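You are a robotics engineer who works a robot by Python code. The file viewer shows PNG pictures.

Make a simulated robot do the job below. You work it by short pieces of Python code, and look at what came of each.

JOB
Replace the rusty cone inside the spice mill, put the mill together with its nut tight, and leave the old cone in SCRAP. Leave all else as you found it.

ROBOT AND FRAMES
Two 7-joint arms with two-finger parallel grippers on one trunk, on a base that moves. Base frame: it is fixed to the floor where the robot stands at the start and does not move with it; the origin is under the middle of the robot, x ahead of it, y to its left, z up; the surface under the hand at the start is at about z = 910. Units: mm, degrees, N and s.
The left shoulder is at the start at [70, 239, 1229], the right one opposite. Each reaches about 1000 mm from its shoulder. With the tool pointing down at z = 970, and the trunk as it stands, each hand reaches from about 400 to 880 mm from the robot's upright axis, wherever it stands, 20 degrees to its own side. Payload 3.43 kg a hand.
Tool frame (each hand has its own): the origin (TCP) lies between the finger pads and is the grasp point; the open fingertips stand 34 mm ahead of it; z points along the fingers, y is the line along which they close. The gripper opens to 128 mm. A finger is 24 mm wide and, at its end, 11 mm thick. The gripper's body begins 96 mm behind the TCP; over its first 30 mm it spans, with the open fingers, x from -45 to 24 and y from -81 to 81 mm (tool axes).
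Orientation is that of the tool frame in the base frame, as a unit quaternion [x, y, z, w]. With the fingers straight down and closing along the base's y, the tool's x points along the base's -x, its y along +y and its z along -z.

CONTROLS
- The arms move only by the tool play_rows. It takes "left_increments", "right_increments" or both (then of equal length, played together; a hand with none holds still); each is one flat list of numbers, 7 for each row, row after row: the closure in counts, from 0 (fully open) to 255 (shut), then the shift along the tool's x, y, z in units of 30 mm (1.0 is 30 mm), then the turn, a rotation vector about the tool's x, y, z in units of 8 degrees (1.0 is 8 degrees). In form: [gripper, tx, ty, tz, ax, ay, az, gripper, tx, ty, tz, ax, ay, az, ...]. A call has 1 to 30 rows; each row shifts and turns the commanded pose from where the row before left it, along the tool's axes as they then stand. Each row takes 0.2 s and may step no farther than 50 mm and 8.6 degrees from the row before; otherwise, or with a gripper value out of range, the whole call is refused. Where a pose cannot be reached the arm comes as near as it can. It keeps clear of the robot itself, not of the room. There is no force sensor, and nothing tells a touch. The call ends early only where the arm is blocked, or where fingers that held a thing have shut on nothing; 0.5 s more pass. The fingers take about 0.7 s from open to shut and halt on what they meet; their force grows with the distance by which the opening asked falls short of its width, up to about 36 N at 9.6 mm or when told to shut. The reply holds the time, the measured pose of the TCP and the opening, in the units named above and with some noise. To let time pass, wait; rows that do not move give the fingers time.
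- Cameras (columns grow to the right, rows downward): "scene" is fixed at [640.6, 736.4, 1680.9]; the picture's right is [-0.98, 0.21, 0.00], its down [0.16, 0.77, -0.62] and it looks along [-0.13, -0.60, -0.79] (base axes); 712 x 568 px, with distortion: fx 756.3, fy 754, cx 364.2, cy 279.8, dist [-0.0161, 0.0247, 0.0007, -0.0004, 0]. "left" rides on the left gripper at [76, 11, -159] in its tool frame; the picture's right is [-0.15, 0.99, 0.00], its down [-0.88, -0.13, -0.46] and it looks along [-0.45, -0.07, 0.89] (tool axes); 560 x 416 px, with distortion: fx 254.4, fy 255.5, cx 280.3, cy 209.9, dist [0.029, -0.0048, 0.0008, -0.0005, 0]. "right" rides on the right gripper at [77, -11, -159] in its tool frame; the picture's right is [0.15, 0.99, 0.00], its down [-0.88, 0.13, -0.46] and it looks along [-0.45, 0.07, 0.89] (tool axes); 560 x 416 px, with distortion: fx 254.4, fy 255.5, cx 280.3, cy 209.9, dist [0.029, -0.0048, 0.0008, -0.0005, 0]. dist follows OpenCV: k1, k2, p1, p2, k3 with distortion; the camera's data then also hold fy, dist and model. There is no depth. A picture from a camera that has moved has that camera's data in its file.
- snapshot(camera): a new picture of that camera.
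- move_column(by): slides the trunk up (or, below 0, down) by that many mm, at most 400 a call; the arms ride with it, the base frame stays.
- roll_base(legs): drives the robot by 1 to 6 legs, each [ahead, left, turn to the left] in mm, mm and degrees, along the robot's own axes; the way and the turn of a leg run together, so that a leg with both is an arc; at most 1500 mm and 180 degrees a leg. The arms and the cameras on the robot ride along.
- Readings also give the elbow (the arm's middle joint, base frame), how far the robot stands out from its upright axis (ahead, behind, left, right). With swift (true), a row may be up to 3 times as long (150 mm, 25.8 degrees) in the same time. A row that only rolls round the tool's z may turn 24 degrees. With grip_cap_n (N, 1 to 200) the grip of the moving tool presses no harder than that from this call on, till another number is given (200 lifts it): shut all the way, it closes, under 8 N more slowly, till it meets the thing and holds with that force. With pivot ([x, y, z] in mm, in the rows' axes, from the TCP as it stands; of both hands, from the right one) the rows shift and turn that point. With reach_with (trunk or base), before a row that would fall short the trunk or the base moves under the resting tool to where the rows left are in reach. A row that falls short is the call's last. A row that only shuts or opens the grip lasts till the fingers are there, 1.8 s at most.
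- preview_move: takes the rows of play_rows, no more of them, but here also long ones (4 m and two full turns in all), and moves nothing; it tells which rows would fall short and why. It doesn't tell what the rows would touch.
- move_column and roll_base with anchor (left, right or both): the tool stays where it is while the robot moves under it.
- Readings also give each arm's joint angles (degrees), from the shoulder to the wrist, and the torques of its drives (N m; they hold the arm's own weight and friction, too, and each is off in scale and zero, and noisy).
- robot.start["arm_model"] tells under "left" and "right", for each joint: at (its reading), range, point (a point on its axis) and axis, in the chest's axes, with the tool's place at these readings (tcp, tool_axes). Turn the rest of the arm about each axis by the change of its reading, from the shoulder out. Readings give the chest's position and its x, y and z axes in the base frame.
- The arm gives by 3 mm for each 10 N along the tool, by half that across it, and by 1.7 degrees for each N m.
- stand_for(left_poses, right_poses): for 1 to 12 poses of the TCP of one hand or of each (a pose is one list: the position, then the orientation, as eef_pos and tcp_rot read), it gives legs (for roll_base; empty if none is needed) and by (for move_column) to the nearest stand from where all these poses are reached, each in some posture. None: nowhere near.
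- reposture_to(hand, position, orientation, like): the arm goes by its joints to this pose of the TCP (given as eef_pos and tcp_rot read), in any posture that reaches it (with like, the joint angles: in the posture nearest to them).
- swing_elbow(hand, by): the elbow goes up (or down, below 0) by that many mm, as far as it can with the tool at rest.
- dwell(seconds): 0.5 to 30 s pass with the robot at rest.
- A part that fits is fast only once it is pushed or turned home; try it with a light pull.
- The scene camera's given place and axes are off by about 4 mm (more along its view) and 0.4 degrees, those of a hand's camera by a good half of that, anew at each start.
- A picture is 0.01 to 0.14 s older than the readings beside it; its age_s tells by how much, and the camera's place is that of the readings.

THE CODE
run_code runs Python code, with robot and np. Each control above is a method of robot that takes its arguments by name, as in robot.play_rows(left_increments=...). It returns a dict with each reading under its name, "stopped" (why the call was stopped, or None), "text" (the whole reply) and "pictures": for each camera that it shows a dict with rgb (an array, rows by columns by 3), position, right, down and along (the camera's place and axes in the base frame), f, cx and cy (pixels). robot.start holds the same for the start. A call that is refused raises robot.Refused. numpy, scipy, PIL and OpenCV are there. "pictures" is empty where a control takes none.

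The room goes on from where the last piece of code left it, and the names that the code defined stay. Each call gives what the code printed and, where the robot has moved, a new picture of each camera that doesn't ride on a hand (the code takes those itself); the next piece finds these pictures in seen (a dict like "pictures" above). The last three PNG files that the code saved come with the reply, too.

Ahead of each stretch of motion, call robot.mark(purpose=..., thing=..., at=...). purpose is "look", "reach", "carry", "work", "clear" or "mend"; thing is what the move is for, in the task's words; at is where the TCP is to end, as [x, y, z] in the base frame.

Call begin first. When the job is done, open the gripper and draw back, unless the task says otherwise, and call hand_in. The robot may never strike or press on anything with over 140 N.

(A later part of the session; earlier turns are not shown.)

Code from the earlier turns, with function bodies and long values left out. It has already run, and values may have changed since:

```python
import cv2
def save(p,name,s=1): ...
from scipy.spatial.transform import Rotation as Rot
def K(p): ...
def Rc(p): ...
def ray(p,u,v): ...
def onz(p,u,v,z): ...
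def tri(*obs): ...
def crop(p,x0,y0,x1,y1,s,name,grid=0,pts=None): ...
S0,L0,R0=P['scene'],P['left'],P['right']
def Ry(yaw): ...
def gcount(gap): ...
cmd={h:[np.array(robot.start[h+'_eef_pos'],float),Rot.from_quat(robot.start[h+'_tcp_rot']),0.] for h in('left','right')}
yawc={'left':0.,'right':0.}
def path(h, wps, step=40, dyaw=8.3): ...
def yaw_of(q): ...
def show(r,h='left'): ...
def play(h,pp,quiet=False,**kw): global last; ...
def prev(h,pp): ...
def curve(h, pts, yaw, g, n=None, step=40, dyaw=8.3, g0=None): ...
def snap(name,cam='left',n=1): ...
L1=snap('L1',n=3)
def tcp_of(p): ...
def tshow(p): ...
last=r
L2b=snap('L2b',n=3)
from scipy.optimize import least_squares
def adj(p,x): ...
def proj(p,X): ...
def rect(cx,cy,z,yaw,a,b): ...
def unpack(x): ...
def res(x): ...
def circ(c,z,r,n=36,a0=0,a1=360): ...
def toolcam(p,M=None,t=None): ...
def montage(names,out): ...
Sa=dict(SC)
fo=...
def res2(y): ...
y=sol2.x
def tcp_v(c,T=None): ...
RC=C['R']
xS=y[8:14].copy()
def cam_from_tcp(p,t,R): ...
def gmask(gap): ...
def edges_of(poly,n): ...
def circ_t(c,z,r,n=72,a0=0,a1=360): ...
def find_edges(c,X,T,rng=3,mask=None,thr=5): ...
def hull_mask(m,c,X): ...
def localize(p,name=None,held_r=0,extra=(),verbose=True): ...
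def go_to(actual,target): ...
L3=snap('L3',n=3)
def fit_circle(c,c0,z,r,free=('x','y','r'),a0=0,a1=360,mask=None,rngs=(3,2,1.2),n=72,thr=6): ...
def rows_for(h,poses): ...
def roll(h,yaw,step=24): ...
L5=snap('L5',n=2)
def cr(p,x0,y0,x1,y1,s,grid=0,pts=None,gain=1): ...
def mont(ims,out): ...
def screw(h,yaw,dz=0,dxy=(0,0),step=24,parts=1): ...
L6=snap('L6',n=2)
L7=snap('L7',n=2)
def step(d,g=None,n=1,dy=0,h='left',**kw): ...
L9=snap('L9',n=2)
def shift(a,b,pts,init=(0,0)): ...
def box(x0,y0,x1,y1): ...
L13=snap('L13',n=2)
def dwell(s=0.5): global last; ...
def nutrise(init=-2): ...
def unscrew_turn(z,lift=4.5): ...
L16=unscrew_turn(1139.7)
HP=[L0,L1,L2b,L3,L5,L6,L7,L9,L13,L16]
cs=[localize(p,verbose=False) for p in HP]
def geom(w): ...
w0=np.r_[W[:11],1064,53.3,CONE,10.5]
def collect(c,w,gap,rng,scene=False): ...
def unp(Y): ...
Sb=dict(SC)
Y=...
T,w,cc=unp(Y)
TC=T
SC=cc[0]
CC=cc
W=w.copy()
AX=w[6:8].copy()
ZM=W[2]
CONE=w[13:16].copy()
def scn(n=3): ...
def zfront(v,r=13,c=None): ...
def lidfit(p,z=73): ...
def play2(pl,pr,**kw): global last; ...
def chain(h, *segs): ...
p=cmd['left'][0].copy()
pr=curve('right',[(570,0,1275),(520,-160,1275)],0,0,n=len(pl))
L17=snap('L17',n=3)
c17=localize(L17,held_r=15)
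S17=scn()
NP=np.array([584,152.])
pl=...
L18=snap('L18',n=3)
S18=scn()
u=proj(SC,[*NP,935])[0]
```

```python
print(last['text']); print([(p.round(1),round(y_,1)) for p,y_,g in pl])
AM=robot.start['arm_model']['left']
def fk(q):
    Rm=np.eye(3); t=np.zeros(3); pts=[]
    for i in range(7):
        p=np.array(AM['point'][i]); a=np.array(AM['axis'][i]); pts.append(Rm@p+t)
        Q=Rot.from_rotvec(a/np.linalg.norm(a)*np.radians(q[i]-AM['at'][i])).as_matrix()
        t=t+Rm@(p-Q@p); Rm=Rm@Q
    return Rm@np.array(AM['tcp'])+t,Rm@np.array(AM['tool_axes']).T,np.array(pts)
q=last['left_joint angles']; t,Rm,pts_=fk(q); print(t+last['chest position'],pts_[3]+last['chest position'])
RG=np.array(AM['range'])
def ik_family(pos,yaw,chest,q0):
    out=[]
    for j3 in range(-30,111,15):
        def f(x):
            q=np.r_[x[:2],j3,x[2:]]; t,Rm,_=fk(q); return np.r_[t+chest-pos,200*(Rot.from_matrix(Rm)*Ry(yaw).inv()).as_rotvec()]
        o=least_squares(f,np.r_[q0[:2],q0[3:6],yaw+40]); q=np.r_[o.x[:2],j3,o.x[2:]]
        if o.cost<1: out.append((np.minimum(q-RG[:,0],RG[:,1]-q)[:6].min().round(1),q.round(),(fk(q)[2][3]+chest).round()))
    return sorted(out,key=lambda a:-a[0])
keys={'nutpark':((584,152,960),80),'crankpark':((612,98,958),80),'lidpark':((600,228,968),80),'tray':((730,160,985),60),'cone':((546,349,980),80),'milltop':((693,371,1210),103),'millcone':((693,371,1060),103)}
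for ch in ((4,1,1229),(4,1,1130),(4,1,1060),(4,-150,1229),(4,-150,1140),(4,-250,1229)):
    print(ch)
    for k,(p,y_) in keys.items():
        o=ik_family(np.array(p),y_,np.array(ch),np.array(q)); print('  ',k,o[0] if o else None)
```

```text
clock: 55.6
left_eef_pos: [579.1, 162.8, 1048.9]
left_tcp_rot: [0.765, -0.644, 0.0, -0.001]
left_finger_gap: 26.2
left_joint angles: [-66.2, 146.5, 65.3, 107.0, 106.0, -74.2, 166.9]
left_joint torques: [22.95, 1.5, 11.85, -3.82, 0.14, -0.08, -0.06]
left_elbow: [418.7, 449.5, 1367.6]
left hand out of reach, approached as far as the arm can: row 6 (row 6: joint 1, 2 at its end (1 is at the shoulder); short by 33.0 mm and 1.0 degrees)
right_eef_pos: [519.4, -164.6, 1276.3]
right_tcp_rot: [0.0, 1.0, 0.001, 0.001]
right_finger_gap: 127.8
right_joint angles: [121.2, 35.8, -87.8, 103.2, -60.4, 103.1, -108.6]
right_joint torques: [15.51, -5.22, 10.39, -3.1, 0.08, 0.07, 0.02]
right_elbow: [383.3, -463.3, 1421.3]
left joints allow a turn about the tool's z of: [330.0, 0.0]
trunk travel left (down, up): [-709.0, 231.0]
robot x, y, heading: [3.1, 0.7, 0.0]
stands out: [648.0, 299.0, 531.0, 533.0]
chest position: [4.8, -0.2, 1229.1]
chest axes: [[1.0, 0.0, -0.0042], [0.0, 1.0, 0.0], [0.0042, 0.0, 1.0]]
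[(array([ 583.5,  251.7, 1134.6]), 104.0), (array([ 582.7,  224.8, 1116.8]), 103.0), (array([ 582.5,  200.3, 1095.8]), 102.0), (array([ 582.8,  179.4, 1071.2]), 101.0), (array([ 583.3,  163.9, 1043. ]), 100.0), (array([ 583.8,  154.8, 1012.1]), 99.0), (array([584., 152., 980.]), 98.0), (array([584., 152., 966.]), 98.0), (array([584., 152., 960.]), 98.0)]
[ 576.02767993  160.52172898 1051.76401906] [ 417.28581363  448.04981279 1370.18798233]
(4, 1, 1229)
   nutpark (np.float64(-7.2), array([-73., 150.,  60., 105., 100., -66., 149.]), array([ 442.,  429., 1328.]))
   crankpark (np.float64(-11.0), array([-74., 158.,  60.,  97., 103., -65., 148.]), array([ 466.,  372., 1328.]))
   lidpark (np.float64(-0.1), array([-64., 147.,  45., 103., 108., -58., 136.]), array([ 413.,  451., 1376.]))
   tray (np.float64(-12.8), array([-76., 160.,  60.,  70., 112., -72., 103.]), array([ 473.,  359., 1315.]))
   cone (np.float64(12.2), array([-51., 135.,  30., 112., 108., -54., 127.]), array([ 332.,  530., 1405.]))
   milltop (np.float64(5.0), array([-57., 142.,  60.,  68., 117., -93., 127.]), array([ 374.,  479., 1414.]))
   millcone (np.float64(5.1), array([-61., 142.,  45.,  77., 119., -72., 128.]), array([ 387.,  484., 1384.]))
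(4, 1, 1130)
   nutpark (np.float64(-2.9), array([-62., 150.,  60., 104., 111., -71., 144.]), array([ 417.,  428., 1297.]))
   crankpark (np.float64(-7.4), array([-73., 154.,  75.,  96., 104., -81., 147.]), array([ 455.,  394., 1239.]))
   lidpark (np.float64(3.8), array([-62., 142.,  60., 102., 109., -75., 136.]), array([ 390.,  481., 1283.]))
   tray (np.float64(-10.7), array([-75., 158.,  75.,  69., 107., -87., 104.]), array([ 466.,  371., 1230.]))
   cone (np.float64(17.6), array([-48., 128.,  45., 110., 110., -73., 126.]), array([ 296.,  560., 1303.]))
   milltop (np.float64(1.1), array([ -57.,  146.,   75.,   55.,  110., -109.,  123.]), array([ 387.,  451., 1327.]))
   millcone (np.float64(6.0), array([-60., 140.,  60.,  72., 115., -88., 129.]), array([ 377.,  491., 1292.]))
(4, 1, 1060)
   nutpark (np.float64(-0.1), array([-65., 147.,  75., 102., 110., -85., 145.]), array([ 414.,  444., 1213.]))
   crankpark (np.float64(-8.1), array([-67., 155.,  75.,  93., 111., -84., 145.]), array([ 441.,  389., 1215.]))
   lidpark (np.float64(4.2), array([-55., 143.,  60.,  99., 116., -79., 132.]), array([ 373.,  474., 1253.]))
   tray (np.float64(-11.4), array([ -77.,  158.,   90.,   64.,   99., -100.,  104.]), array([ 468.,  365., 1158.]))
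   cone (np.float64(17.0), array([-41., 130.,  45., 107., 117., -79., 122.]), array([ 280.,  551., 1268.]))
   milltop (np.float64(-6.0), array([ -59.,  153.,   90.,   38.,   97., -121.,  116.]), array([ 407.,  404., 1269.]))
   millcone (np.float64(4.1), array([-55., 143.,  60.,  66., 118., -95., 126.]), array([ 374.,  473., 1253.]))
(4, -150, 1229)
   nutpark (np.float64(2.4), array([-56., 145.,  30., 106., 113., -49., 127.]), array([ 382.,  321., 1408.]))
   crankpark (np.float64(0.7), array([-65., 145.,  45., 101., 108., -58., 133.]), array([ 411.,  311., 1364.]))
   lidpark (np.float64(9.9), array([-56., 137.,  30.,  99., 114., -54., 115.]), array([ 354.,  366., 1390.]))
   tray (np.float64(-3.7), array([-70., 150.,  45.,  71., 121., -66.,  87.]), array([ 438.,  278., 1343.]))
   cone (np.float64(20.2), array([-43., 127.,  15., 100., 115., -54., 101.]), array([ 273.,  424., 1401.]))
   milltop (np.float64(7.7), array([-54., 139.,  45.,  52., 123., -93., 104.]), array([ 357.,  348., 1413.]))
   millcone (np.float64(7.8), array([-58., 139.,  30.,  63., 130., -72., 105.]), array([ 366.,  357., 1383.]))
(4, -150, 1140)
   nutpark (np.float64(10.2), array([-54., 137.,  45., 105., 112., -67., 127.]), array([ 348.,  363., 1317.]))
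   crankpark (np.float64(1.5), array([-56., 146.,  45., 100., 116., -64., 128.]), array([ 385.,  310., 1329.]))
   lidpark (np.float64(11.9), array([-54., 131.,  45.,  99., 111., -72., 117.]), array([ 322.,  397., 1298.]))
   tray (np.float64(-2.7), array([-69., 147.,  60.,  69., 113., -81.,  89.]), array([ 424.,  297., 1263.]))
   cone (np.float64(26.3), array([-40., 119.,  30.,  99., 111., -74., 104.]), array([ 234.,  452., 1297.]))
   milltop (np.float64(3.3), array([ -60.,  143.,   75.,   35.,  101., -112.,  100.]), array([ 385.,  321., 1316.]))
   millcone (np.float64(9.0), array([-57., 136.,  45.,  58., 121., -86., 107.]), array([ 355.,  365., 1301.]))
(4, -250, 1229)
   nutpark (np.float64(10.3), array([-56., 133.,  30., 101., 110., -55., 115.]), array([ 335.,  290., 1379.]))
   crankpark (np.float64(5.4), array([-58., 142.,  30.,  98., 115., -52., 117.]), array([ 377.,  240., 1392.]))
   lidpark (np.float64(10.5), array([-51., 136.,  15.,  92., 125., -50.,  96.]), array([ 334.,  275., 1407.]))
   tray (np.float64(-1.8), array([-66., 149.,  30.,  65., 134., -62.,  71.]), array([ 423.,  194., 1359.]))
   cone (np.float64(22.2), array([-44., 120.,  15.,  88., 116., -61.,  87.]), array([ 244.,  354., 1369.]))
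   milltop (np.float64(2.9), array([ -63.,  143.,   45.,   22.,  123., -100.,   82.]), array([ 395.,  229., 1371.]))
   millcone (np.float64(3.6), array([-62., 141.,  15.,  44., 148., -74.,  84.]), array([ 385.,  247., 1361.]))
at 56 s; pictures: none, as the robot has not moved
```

```python
def test_stand(bx,by,hd,z=1229):
    Rz=Rot.from_euler('z',hd,degrees=True); print('stand',bx,by,hd,z)
    for k,(p,y_) in keys.items():
        pr_=Rz.inv().apply(np.array(p,float)-(bx,by,0))
        o=ik_family(pr_,y_-hd,np.array([1.,1,z]),np.array([-40,125,40,95,115,-70,130.]))
        if o: print('  ',k,o[0][0],o[0][1],'elbow',(Rz.apply(o[0][2])+(bx,by,0)).round())
        else: print('  ',k,None)
for s in ((0,0,-25),(-15,-80,-25),(-20,-100,-30),(-30,-130,-22)): test_stand(*s)
print('rack foot',onz(SC,390,152,0).round(),'fridge',onz(SC,345,120,0).round(),onz(SC,278,138,0).round())
```

```text
stand 0 0 -25 1229
   nutpark 16.6 [-49. 121.  30. 124.  95. -60. 158.] elbow [ 489.  432. 1361.]
   crankpark 13.3 [-53. 132.  30. 117. 101. -53. 157.] elbow [ 521.  358. 1390.]
   lidpark 23.2 [-35. 114.  15. 121.  97. -61. 145.] elbow [ 444.  481. 1364.]
   tray 12.3 [-54. 130.  30.  95. 113. -60. 111.] elbow [ 519.  373. 1378.]
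   cone 18.9 [ -3. 122. -30. 125. 103. -47. 127.] elbow [ 353.  507. 1442.]
   milltop 22.0 [ -9. 125.   0.  87. 125. -83. 126.] elbow [ 372.  475. 1469.]
   millcone 33.0 [-16. 114.   0.  95. 113. -72. 133.] elbow [ 398.  508. 1390.]
stand -15 -80 -25 1229
   nutpark 23.2 [-36. 113.  15. 121.  96. -61. 145.] elbow [ 429.  405. 1357.]
   crankpark 18.9 [-43. 128.  15. 116. 104. -49. 145.] elbow [ 474.  320. 1408.]
   lidpark 28.6 [-19. 106.   0. 115.  97. -67. 132.] elbow [ 382.  451. 1335.]
   tray 18.1 [-47. 129.  15.  91. 121. -55.  97.] elbow [ 485.  311. 1398.]
   cone 13.6 [ -51.   72.   60.  116.   83. -101.  116.] elbow [ 258.  515. 1153.]
   milltop 25.9 [ -8. 119.   0.  76. 120. -89. 116.] elbow [ 358.  420. 1435.]
   millcone 34.5 [-11. 106.   0.  85. 107. -80. 123.] elbow [ 369.  457. 1342.]
stand -20 -100 -30 1229
   nutpark 22.1 [-19. 122. -15. 122. 102. -45. 138.] elbow [ 427.  342. 1428.]
   crankpark 26.2 [-35. 111.  15. 118.  96. -63. 145.] elbow [ 456.  359. 1343.]
   lidpark 28.6 [  4. 112. -30. 115. 101. -59. 126.] elbow [ 375.  413. 1375.]
   tray 26.7 [-39. 115.  15.  92. 111. -64. 100.] elbow [ 474.  332. 1360.]
   cone -1.2 [-67.  66.  75. 114.  84. -99. 110.] elbow [ 242.  489. 1165.]
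   milltop 10.8 [  10.  106.    0.   75.  103. -104.  118.] elbow [ 371.  423. 1356.]
   millcone 29.2 [ 24. 103. -30.  83. 102. -86. 120.] elbow [ 362.  440. 1314.]
stand -30 -130 -22 1229
   nutpark 29.0 [-37. 113.  15. 115.  98. -61. 135.] elbow [ 388.  377. 1355.]
   crankpark 19.8 [-44. 127.  15. 111. 107. -50. 136.] elbow [ 437.  300. 1402.]
   lidpark 35.7 [-24. 111.   0. 108. 103. -61. 121.] elbow [ 355.  401. 1360.]
   tray 16.3 [-50. 131.  15.  84. 126. -56.  88.] elbow [ 461.  271. 1393.]
   cone 11.9 [-54.  77.  60. 107.  84. -97. 108.] elbow [ 235.  476. 1176.]
   milltop 22.7 [-19. 124.   0.  65. 129. -86. 104.] elbow [ 356.  352. 1448.]
   millcone 34.1 [-28. 108.  15.  74. 109. -81. 114.] elbow [ 359.  406. 1338.]
rack foot [  168. -1045.     0.] fridge [  279. -1233.     0.] [  514. -1192.    -0.]
at 56 s; pictures: none, as the robot has not moved
```

```python
robot.mark(purpose='carry',thing='nut',at=[584,152,961])
last=robot.roll_base(legs=[[0,-92,-22]],anchor='left'); print(last['text'])
def resync(h='left',near=None):
    cmd[h][0]=np.array(last[h+'_eef_pos'],float); cmd[h][1]=Rot.from_quat(last[h+'_tcp_rot']); yv=yaw_of(last[h+'_tcp_rot']); n=yawc[h] if near is None else near
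    yawc[h]=yv+360*round((n-yv)/360)
resync('left'); resync('right')
L19=snap('L19',n=3); c19=localize(L19,'a.png',held_r=15)
```

```text
clock: 59.5
left_eef_pos: [578.8, 166.4, 1046.8]
left_tcp_rot: [0.766, -0.643, -0.001, 0.001]
left_finger_gap: 26.2
left_joint angles: [-51.4, 102.9, 54.9, 120.0, 98.3, -88.3, 162.1]
left_joint torques: [13.31, 11.42, 12.13, -1.44, 0.07, 0.06, -0.01]
left_elbow: [388.1, 448.7, 1288.6]
right_eef_pos: [404.4, -435.3, 1277.1]
right_tcp_rot: [0.189, 0.982, 0.001, 0.002]
right_finger_gap: 127.8
right_joint angles: [121.2, 35.7, -87.8, 102.8, -60.4, 103.2, -108.8]
right_joint torques: [16.73, -4.3, 10.23, -3.22, 0.16, 0.14, 0.09]
right_elbow: [167.2, -662.6, 1422.3]
trunk travel left (down, up): [-709.0, 231.0]
robot x, y, heading: [-18.9, -90.4, -21.7]
stands out: [568.0, 299.0, 732.0, 531.0]
chest position: [-12.9, -90.5, 1229.9]
chest axes: [[0.9284, -0.3716, -0.0034], [0.3716, 0.9284, -0.0014], [0.0037, 0.0, 1.0]]
vision tcp [ 578.39  165.77 1046.4 ] minus reading [-0.41 -0.63 -0.4  -0.07  0.03  0.03] yaw 100.01 tilt [-0.19 -0.08] n [0, 43] med 0.09
at 60 s; pictures: scene, a.png
```

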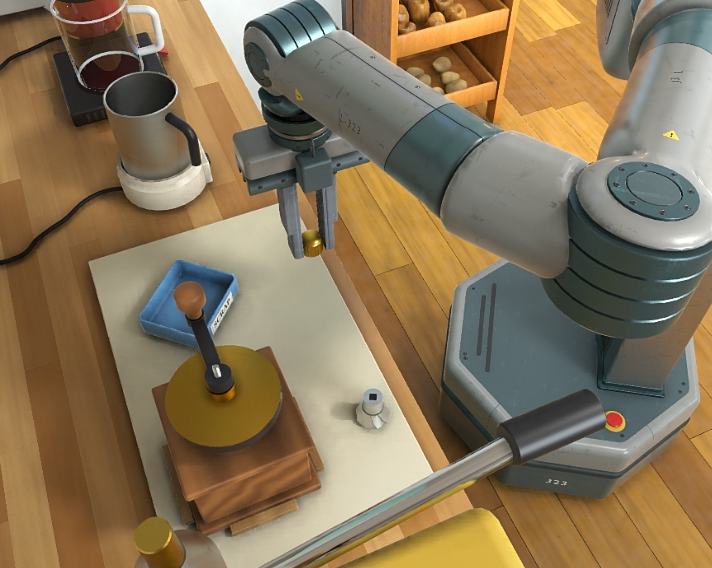

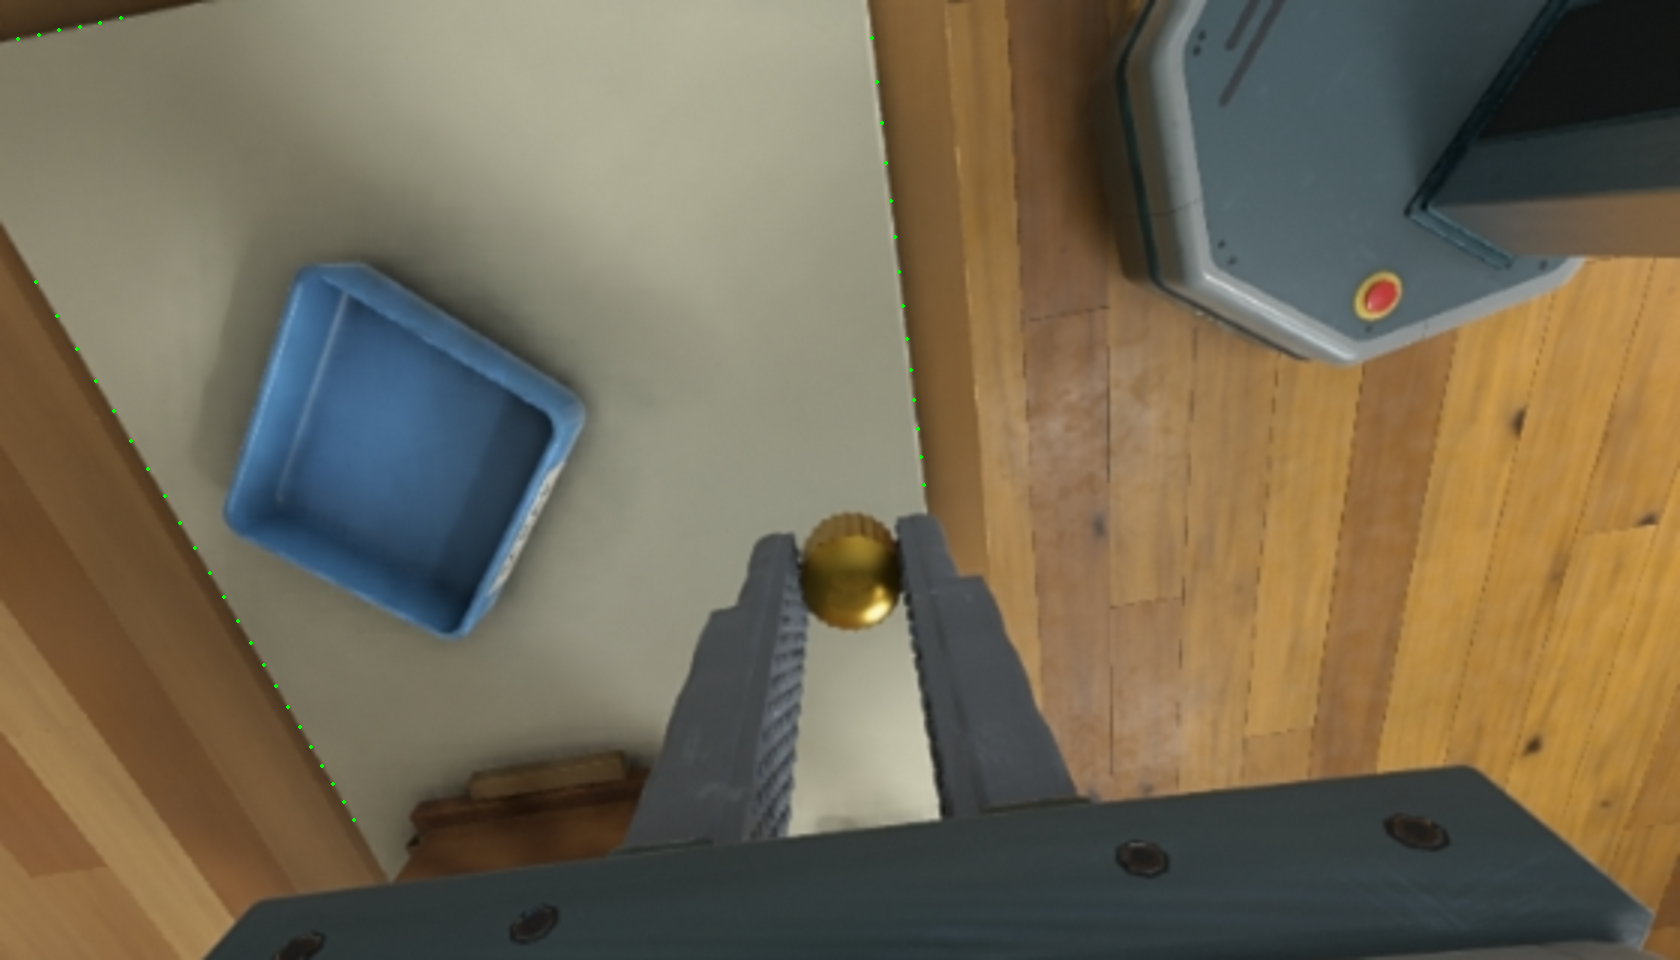

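```python
def go(pp,h='left',**kw):
    r=robot.preview_move(**{h+'_increments':rows_for(h,[(p,Ry(y),g) for p,y,g in pp])})
    if 'every row is in reach' not in r['text']: print(r['text']); raise RuntimeError('not in reach')
    r=play(h,pp,**kw)
    if 'out of reach' in r['text'] or r['stopped']: print(r['text']); raise RuntimeError('short')
    return r
NP=np.array([587,150.])
pl=chain('left',lambda:curve('left',[(*NP,1020),(*NP,980)],92,255,step=30),lambda:path('left',[((*NP,967),90,255,14),((*NP,961),90,255,6)]))
r=go(pl)
L18=snap('L18',n=3); c18=localize(L18,held_r=15); S18=scn()
u=proj(SC,[*NP,935])[0]; q=c18['tcp']
mont([cr(L18,230,140,340,240,7,10),cr(S18,u[0]-40,u[1]-40,u[0]+40,u[1]+30,10,10,proj(SC,circ(q,ZM,13.2,12,0,180)))],'b.png')
```

```text
t 61.0 stop None pos [587.4, 149.5, 963.6] err [ 0.4 -0.5  2.6] yaw 90.2 tilt [0. 0.] gap 26.2
  j [-48.9, 110.5, 34.4, 119.1, 94.0, -69.4, 154.2] tq [12.49, 11.47, 9.56, -1.54, 0.22, 0.19, -0.12] elb [418.4, 419.6, 1318.2] chest [-14.1, -90.6, 1227.9]
vision tcp [587.29 148.69 963.57] minus reading [-0.11 -0.81 -0.03 -0.02  0.02 -0.02] yaw 90.14 tilt [-0.02 -0.02] n [0, 32] med 0.1
at 61 s; pictures: scene, b.png
```

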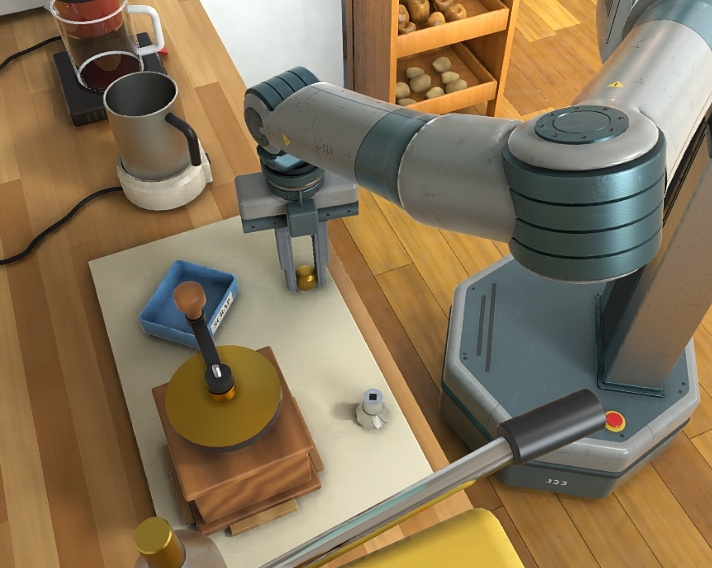

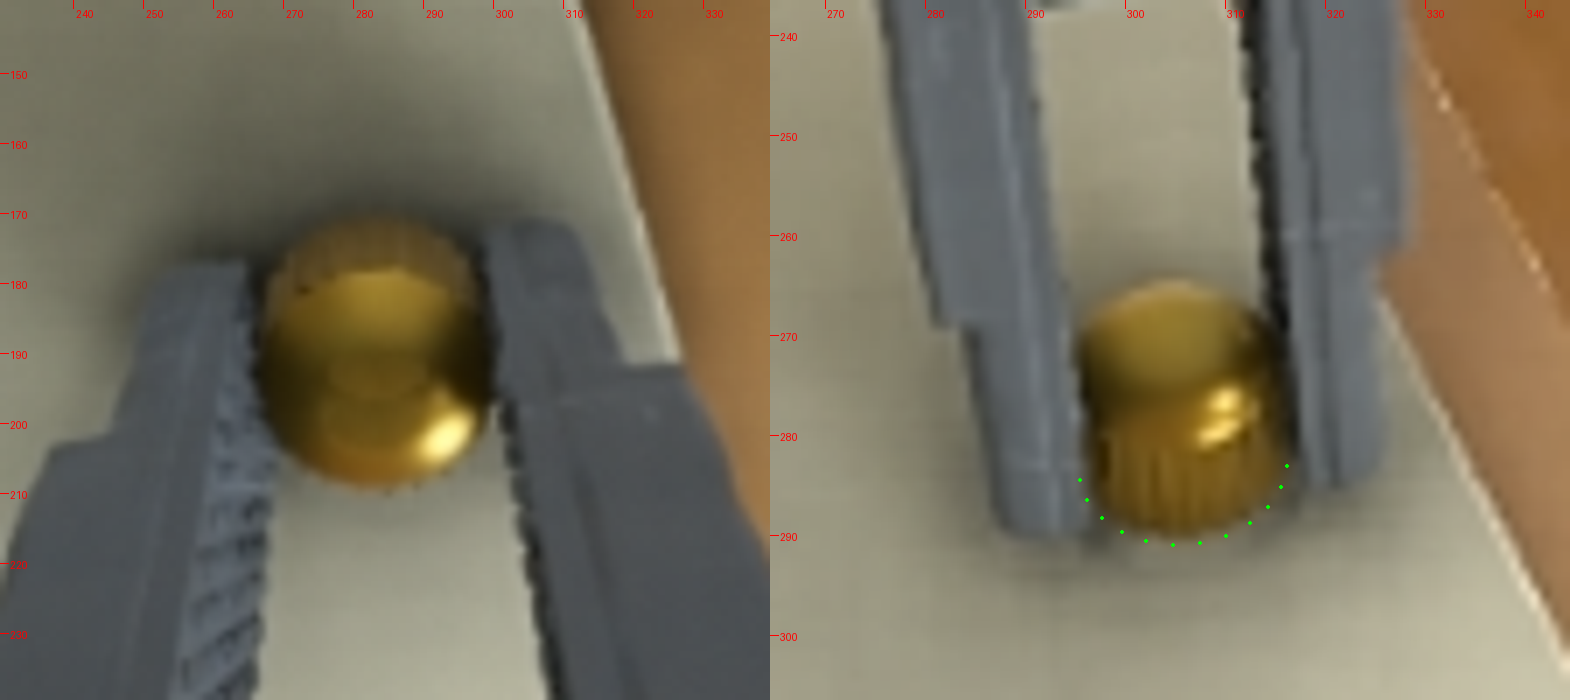

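```python
p=cmd['left'][0]+(0,0,-2.3); g=gcount(42)
r=go([(p,90,255),(p,90,255),(p,90,g)])
NUT_PARK=(p.copy(),90); Lnp=snap('Lnp',n=3)
robot.mark(purpose='reach',thing='crank',at=[693,372,1122])
pl=chain('left',lambda:path('left',[(p+(0,0,30),90,g)]),lambda:curve('left',[(585,160,1130),(580,330,1200),(680,372,1215),(693,371.7,1165)],103,g,step=42))
r=go(pl)
L20=snap('L20',n=3); c20=localize(L20); lidfit(L20,c20['tcp'][2]-1066); S20=scn()
mont([cr(L20,220,50,350,230,7,10,gain=1.5),cr(S20,150,250,330,420,5,10)],'b.png')
```

```text
t 61.8 stop None pos [587.0, 148.9, 959.9] err [ 0.  -1.1  1.2] yaw 90.2 tilt [-0.    0.16] gap 41.7
  j [-49.2, 110.6, 34.1, 119.3, 93.5, -69.0, 154.5] tq [12.6, 11.54, 10.26, -0.5, 0.34, 0.27, -0.13] elb [416.5, 420.2, 1317.2] chest [-13.6, -90.3, 1227.7]
t 64.6 stop None pos [692.5, 372.5, 1163.2] err [-0.5  0.8 -1.8] yaw 103.0 tilt [0.16 0.02] gap 41.8
  j [-28.5, 104.9, 38.1, 78.8, 101.1, -100.6, 123.0] tq [11.88, 21.82, 11.16, -1.43, -0.06, 0.09, -0.01] elb [367.0, 454.5, 1330.3] chest [-14.1, -89.7, 1227.8]
vision tcp [ 691.9   372.42 1162.53] minus reading [-0.6  -0.08 -0.67  0.   -0.05  0.01] yaw 102.99 tilt [0.21 0.02] n [36, 49] med 0.1
lid in tool {'x': 0.87, 'y': -0.67, 'z': 96.24, 'r': 52.95, 'n': 84, 'med': 0.11}
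at 65 s; pictures: scene, b.png
```

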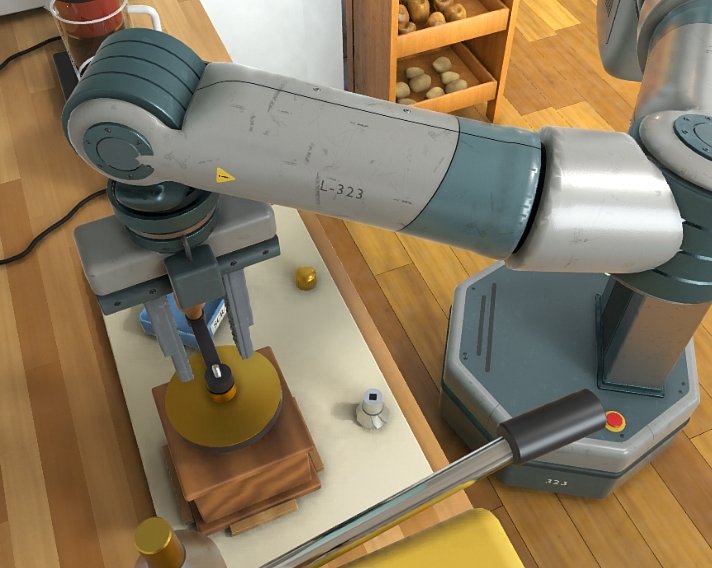

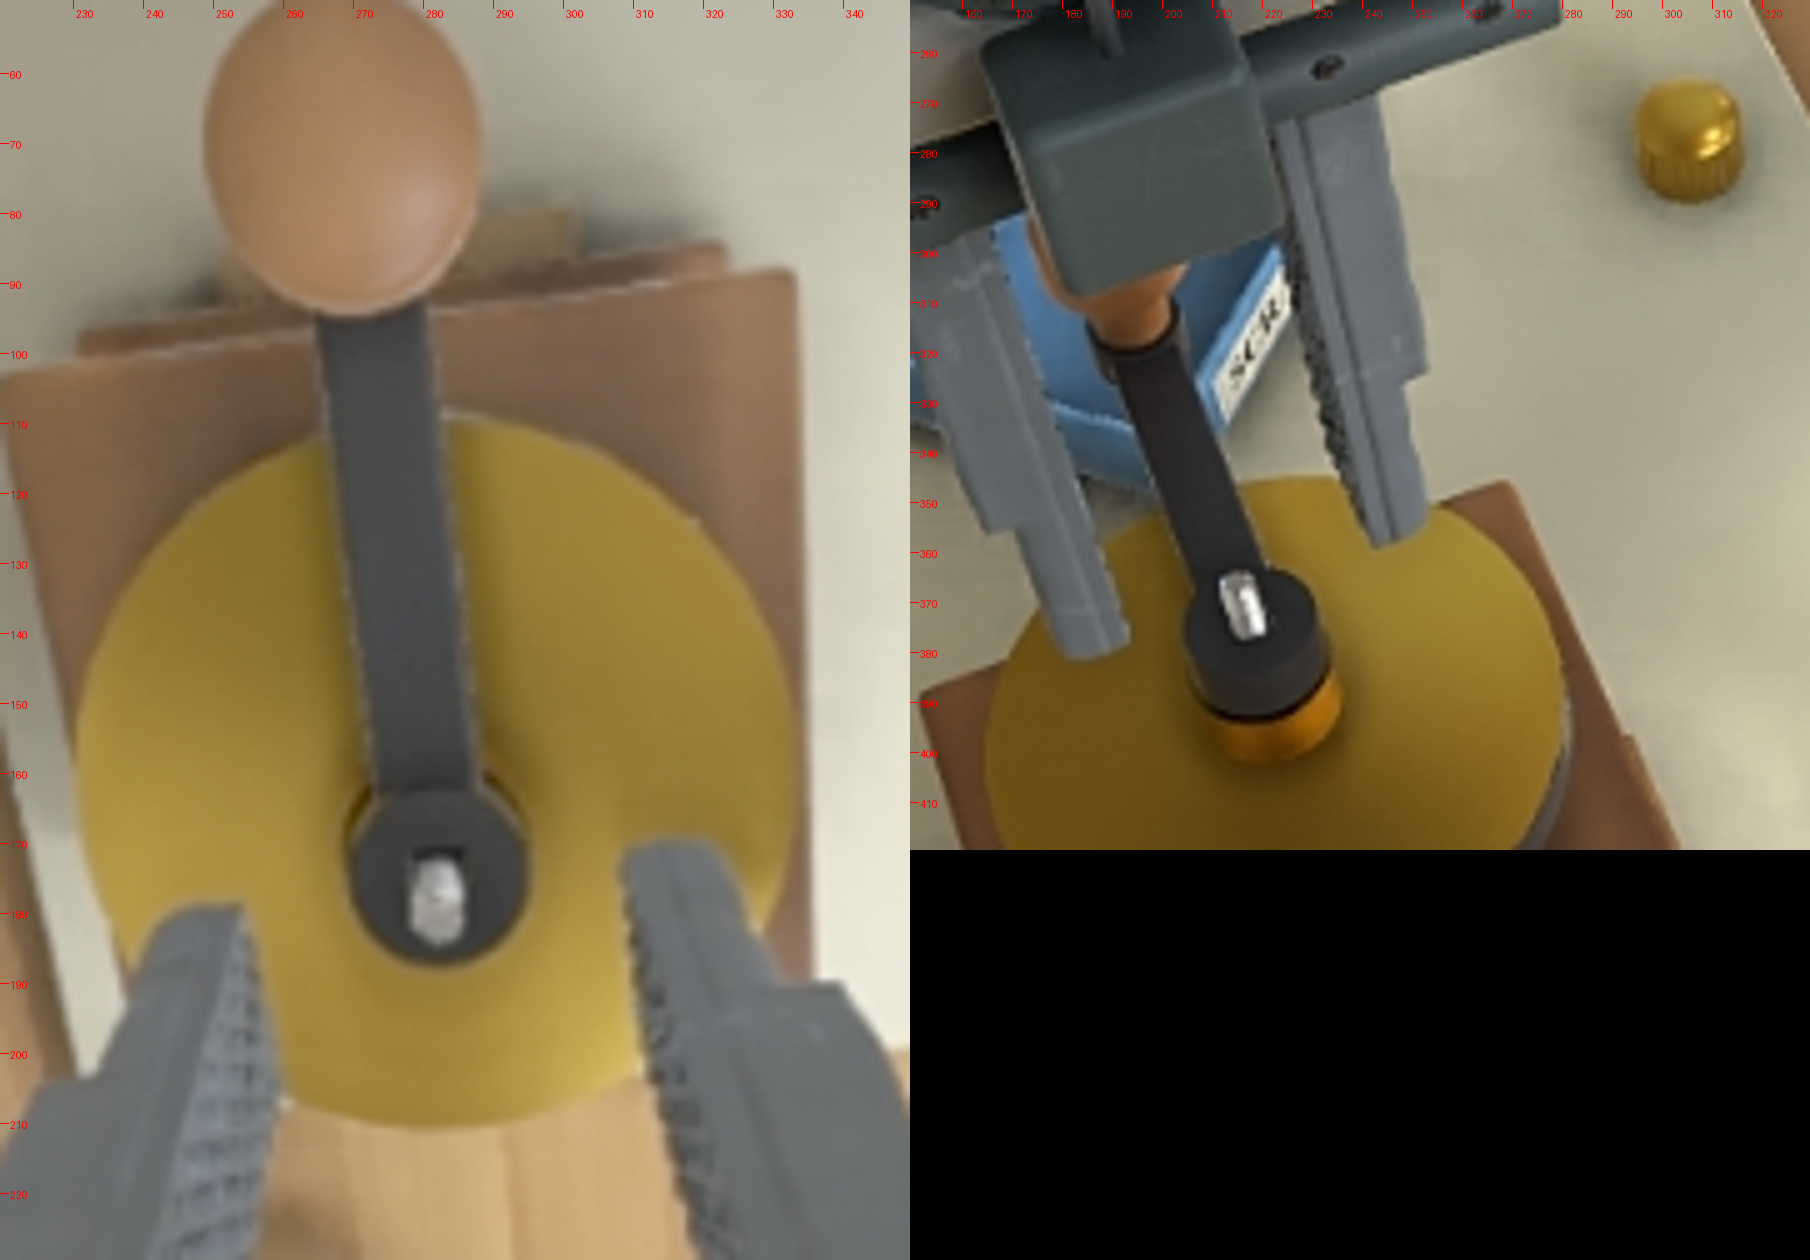

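```python
def fit_arm(c,c0,z0,slope,az,r0=16,r1=58,mask=None):
    v=np.array([0,az,6.5])
    def G(v):
        d=np.array([np.cos(np.radians(v[1])),np.sin(np.radians(v[1])),0]); nn=np.array([-d[1],d[0],0]); s=np.linspace(r0,r1,22)
        X=np.concatenate([np.array([*c0[:2],z0])+np.outer(s,d+(0,0,slope))+nn*(v[0]+k*v[2]) for k in(-1,1)]); return X,np.tile(d,(len(X),1))
    for rng in(3,1.5):
        ok,e,n=find_edges(c,*G(v),rng,mask); v=least_squares(lambda v:((proj(c,G(v)[0])-e)*n).sum(1)[ok],v,loss='cauchy',f_scale=.4).x
    return v.round(2)
print(fit_circle(c20,AX,1099,12,a0=-20,a1=220)[0], fit_circle(S20,AX,1099,12,a0=-20,a1=260)[0])
print('arm off, az, halfwidth',fit_arm(c20,AX,1097,-.05,-77),fit_arm(S20,AX,1096,-.05,-77,22),fit_arm(CC[3],AX,1097,0,-77,20),fit_arm(CC[4],AX,1097,0,-77,36))
print('stud top',tri((S20,214.6,366.3),(c20,282,181),(c17,160.5,263.5)))
print('hub front bottom',zfront(392.3,12),'hub front top',zfront(385.3,12))
mont([cr(L20,262,155,302,195,18,5,gain=1.7),cr(S20,198,358,238,398,18,5,gain=1.7)],'a.png')
mont([cr(L17,100,160,200,280,9,10,gain=1.5)],'b.png')
```

```text
{'x': 692.7, 'y': 371.76, 'z': 1099.0, 'r': 11.99, 'n': 69, 'med': 0.09} {'x': 692.96, 'y': 370.4, 'z': 1099.0, 'r': 11.69, 'n': 59, 'med': 0.2}
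arm off, az, halfwidth [ -0.04 -78.75   6.27] [ -0.16 -78.13   6.56] [  0.49 -78.33   6.7 ] [  0.44 -77.97   6.73]
stud top (array([ 693.1,  371.4, 1112.3]), [0.4, 0.9, 0.8])
hub front bottom 1087.5 hub front top 1099.9
at 65 s; pictures: a.png, b.png
```

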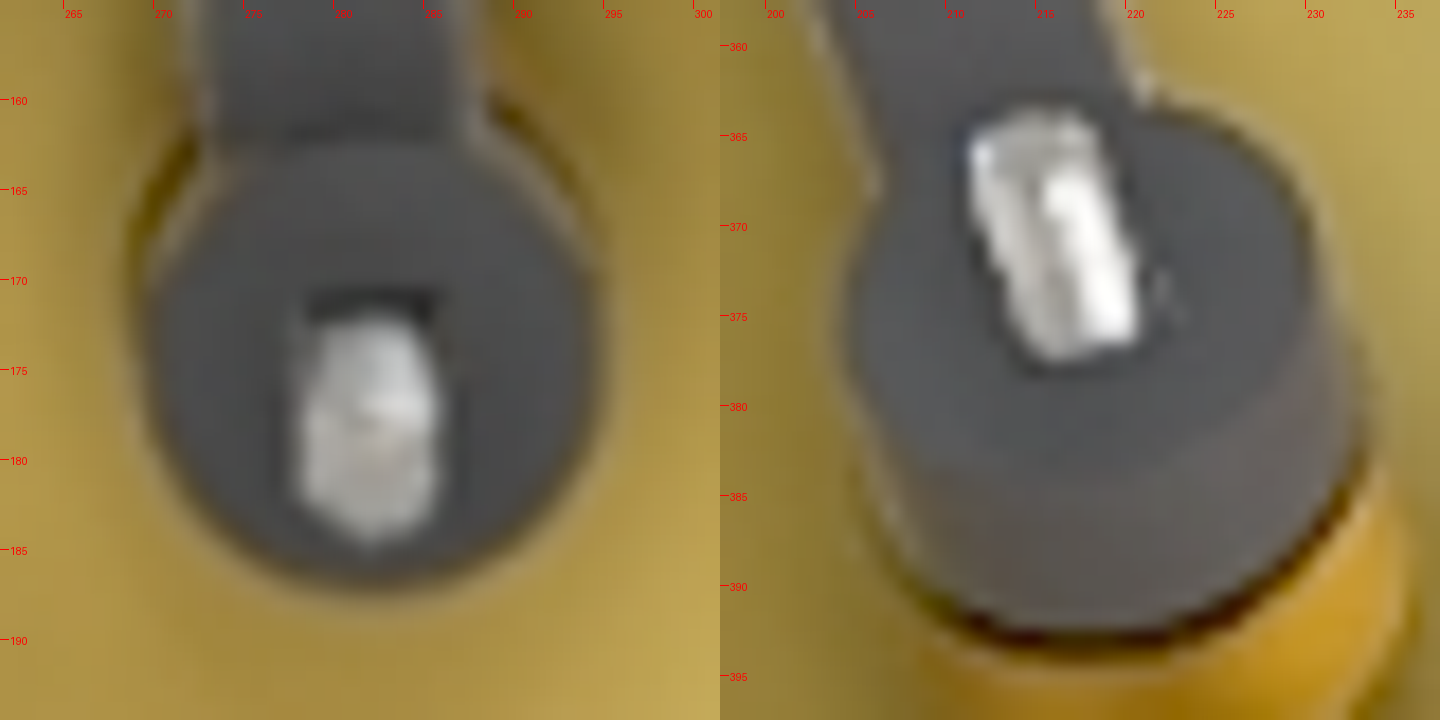

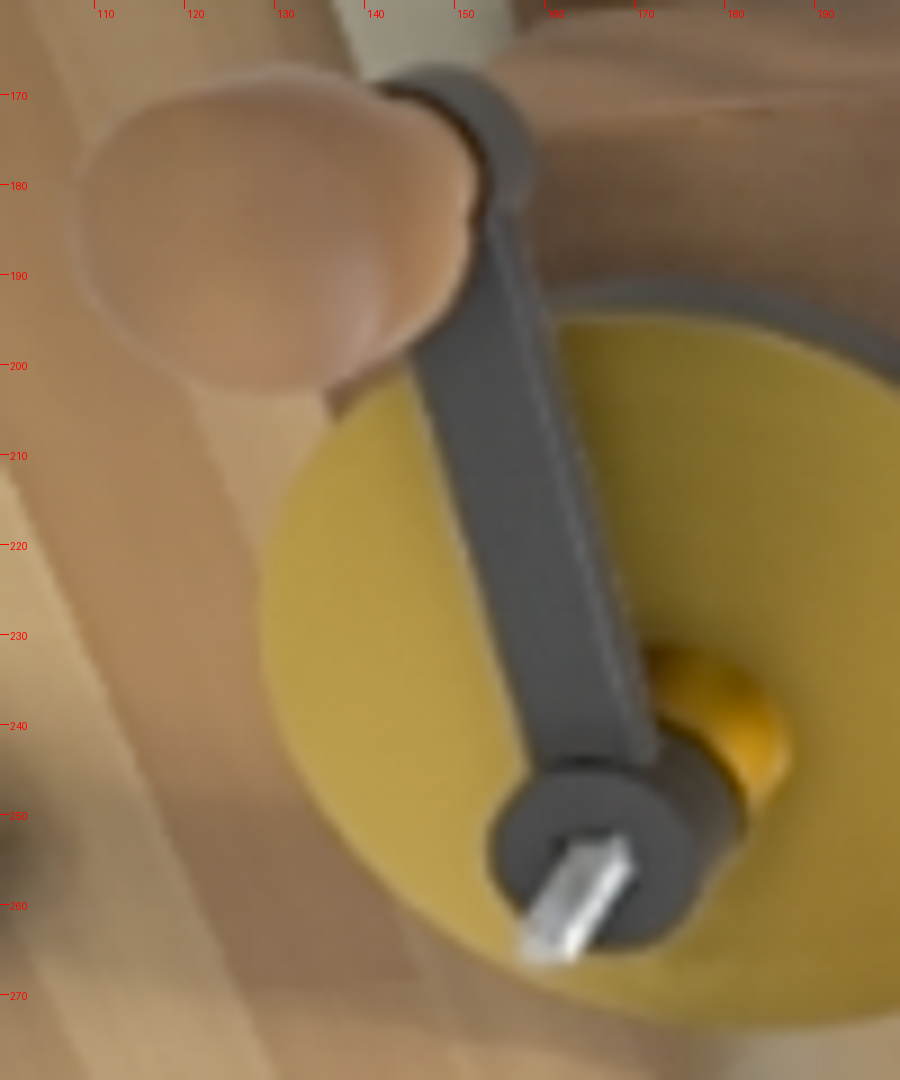

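```python
YC=101.4
t=go_to(c20['tcp'],(692.9,371.3,1122.5))
r=go(path('left',[(t+(0,0,18),YC,gcount(38)),(t+(0,0,5),YC,gcount(38)),(t+(0,0,-1),YC,gcount(38))]))
L21=snap('L21',n=3); c21=localize(L21); lidfit(L21,c21['tcp'][2]-1066); S21=scn()
mont([cr(L21,240,140,330,230,9,10,gain=1.5),cr(S21,175,330,265,420,9,10)],'b.png')
```

```text
t 66.4 stop None pos [693.2, 371.0, 1123.1] err [-0.8  0.4 -0.9] yaw 101.4 tilt [0. 0.] gap 38.0
  j [-30.5, 103.2, 36.6, 81.1, 100.4, -96.8, 122.3] tq [12.64, 20.96, 12.67, -1.35, 0.05, -0.1, 0.01] elb [367.4, 459.5, 1315.5] chest [-13.7, -89.7, 1227.7]
vision tcp [ 693.36  370.01 1124.04] minus reading [ 0.16 -0.99  0.94 -0.03 -0.04  0.01] yaw 101.46 tilt [ 0.04 -0.03] n [34, 46] med 0.11
lid in tool {'x': -1.76, 'y': 0.11, 'z': 58.05, 'r': 52.95, 'n': 78, 'med': 0.1}
at 66 s; pictures: scene, b.png
```

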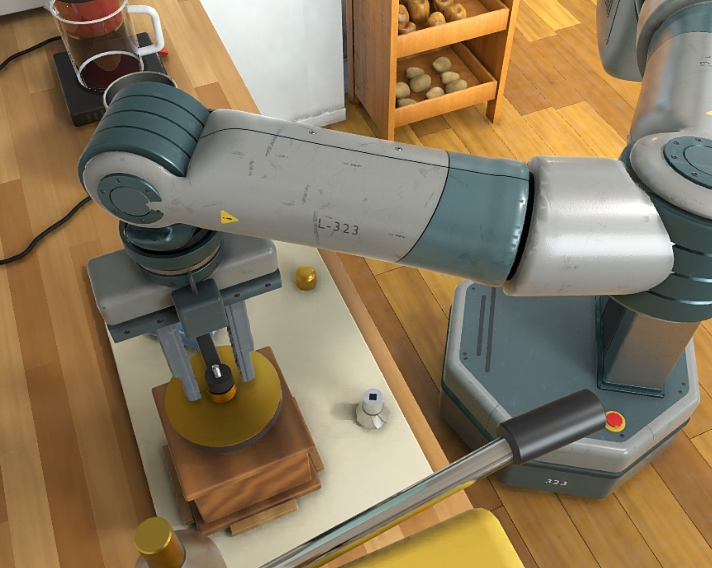

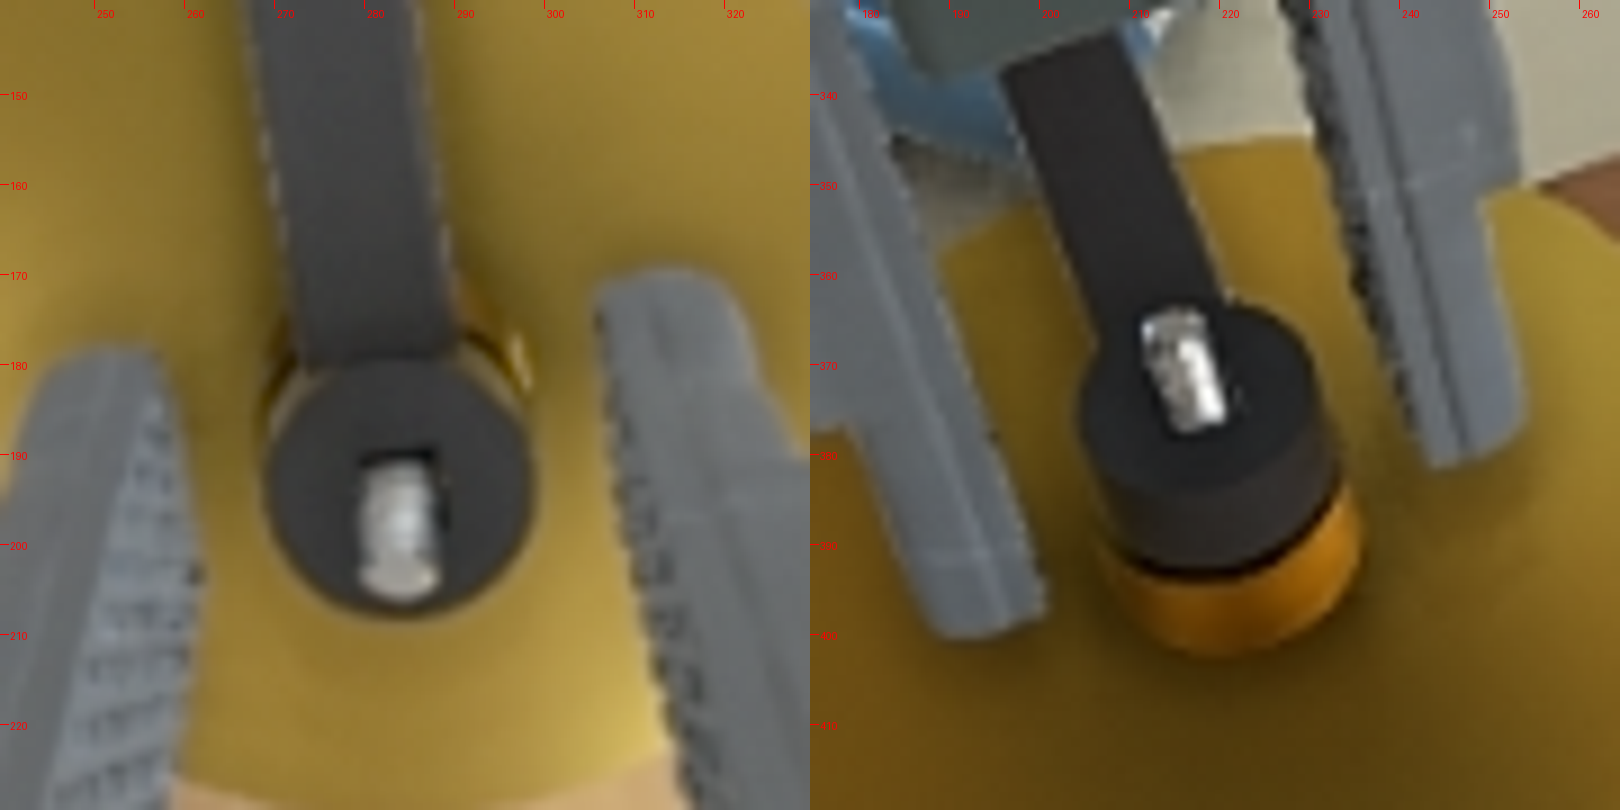

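```python
t=cmd['left'][0]+(-.2,.8,-1.2)
r=go([(t,YC,gcount(32)),(t,YC,255)])
L22=snap('L22',n=3); c22=localize(L22); lidfit(L22,c22['tcp'][2]-1066); CRANK_ON=cmd['left'][0].copy()
assert 21<r['left_finger_gap']<25
robot.mark(purpose='carry',thing='crank',at=[615,100,958])
r=go(path('left',[(t+(0,0,12),YC,255,4)]))
L23=snap('L23',n=3); c23=localize(L23); lidfit(L23,c23['tcp'][2]-1066); S23=scn()
mont([cr(L22,240,40,330,230,5,10,gain=1.5),cr(L23,240,40,330,230,5,10,gain=1.5),cr(S23,175,330,265,420,9,10)],'b.png')
```

```text
t 67.0 stop None pos [693.0, 370.9, 1123.0] err [-0.8 -0.5  0.2] yaw 101.4 tilt [0. 0.] gap 22.5
  j [-30.5, 103.2, 36.6, 81.1, 100.4, -96.8, 122.3] tq [12.18, 20.21, 10.57, -1.29, 0.06, -0.21, -0.06] elb [367.4, 459.5, 1315.5] chest [-13.6, -89.7, 1227.8]
vision tcp [ 692.96  369.9  1124.09] minus reading [-0.04 -1.    1.09 -0.06 -0.05  0.02] yaw 101.47 tilt [ 0.05 -0.06] n [34, 51] med 0.19
lid in tool {'x': -1.85, 'y': -0.2, 'z': 57.79, 'r': 52.95, 'n': 74, 'med': 0.14}
t 68.1 stop None pos [693.5, 369.8, 1136.4] err [-0.3 -1.6  1.6] yaw 101.6 tilt [0. 0.] gap 22.5
  j [-29.6, 103.7, 36.8, 80.5, 100.7, -98.0, 122.1] tq [12.53, 21.76, 11.83, -2.29, 0.05, -0.13, -0.03] elb [365.1, 457.0, 1320.8] chest [-13.7, -89.6, 1227.7]
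vision tcp [ 692.19  370.03 1135.95] minus reading [-1.31  0.23 -0.45  0.01  0.02 -0.07] yaw 101.54 tilt [-0.02  0.01] n [32, 51] med 0.1
lid in tool {'x': -1.28, 'y': -1.12, 'z': 69.78, 'r': 52.95, 'n': 72, 'med': 0.1}
at 68 s; pictures: scene, b.png
```

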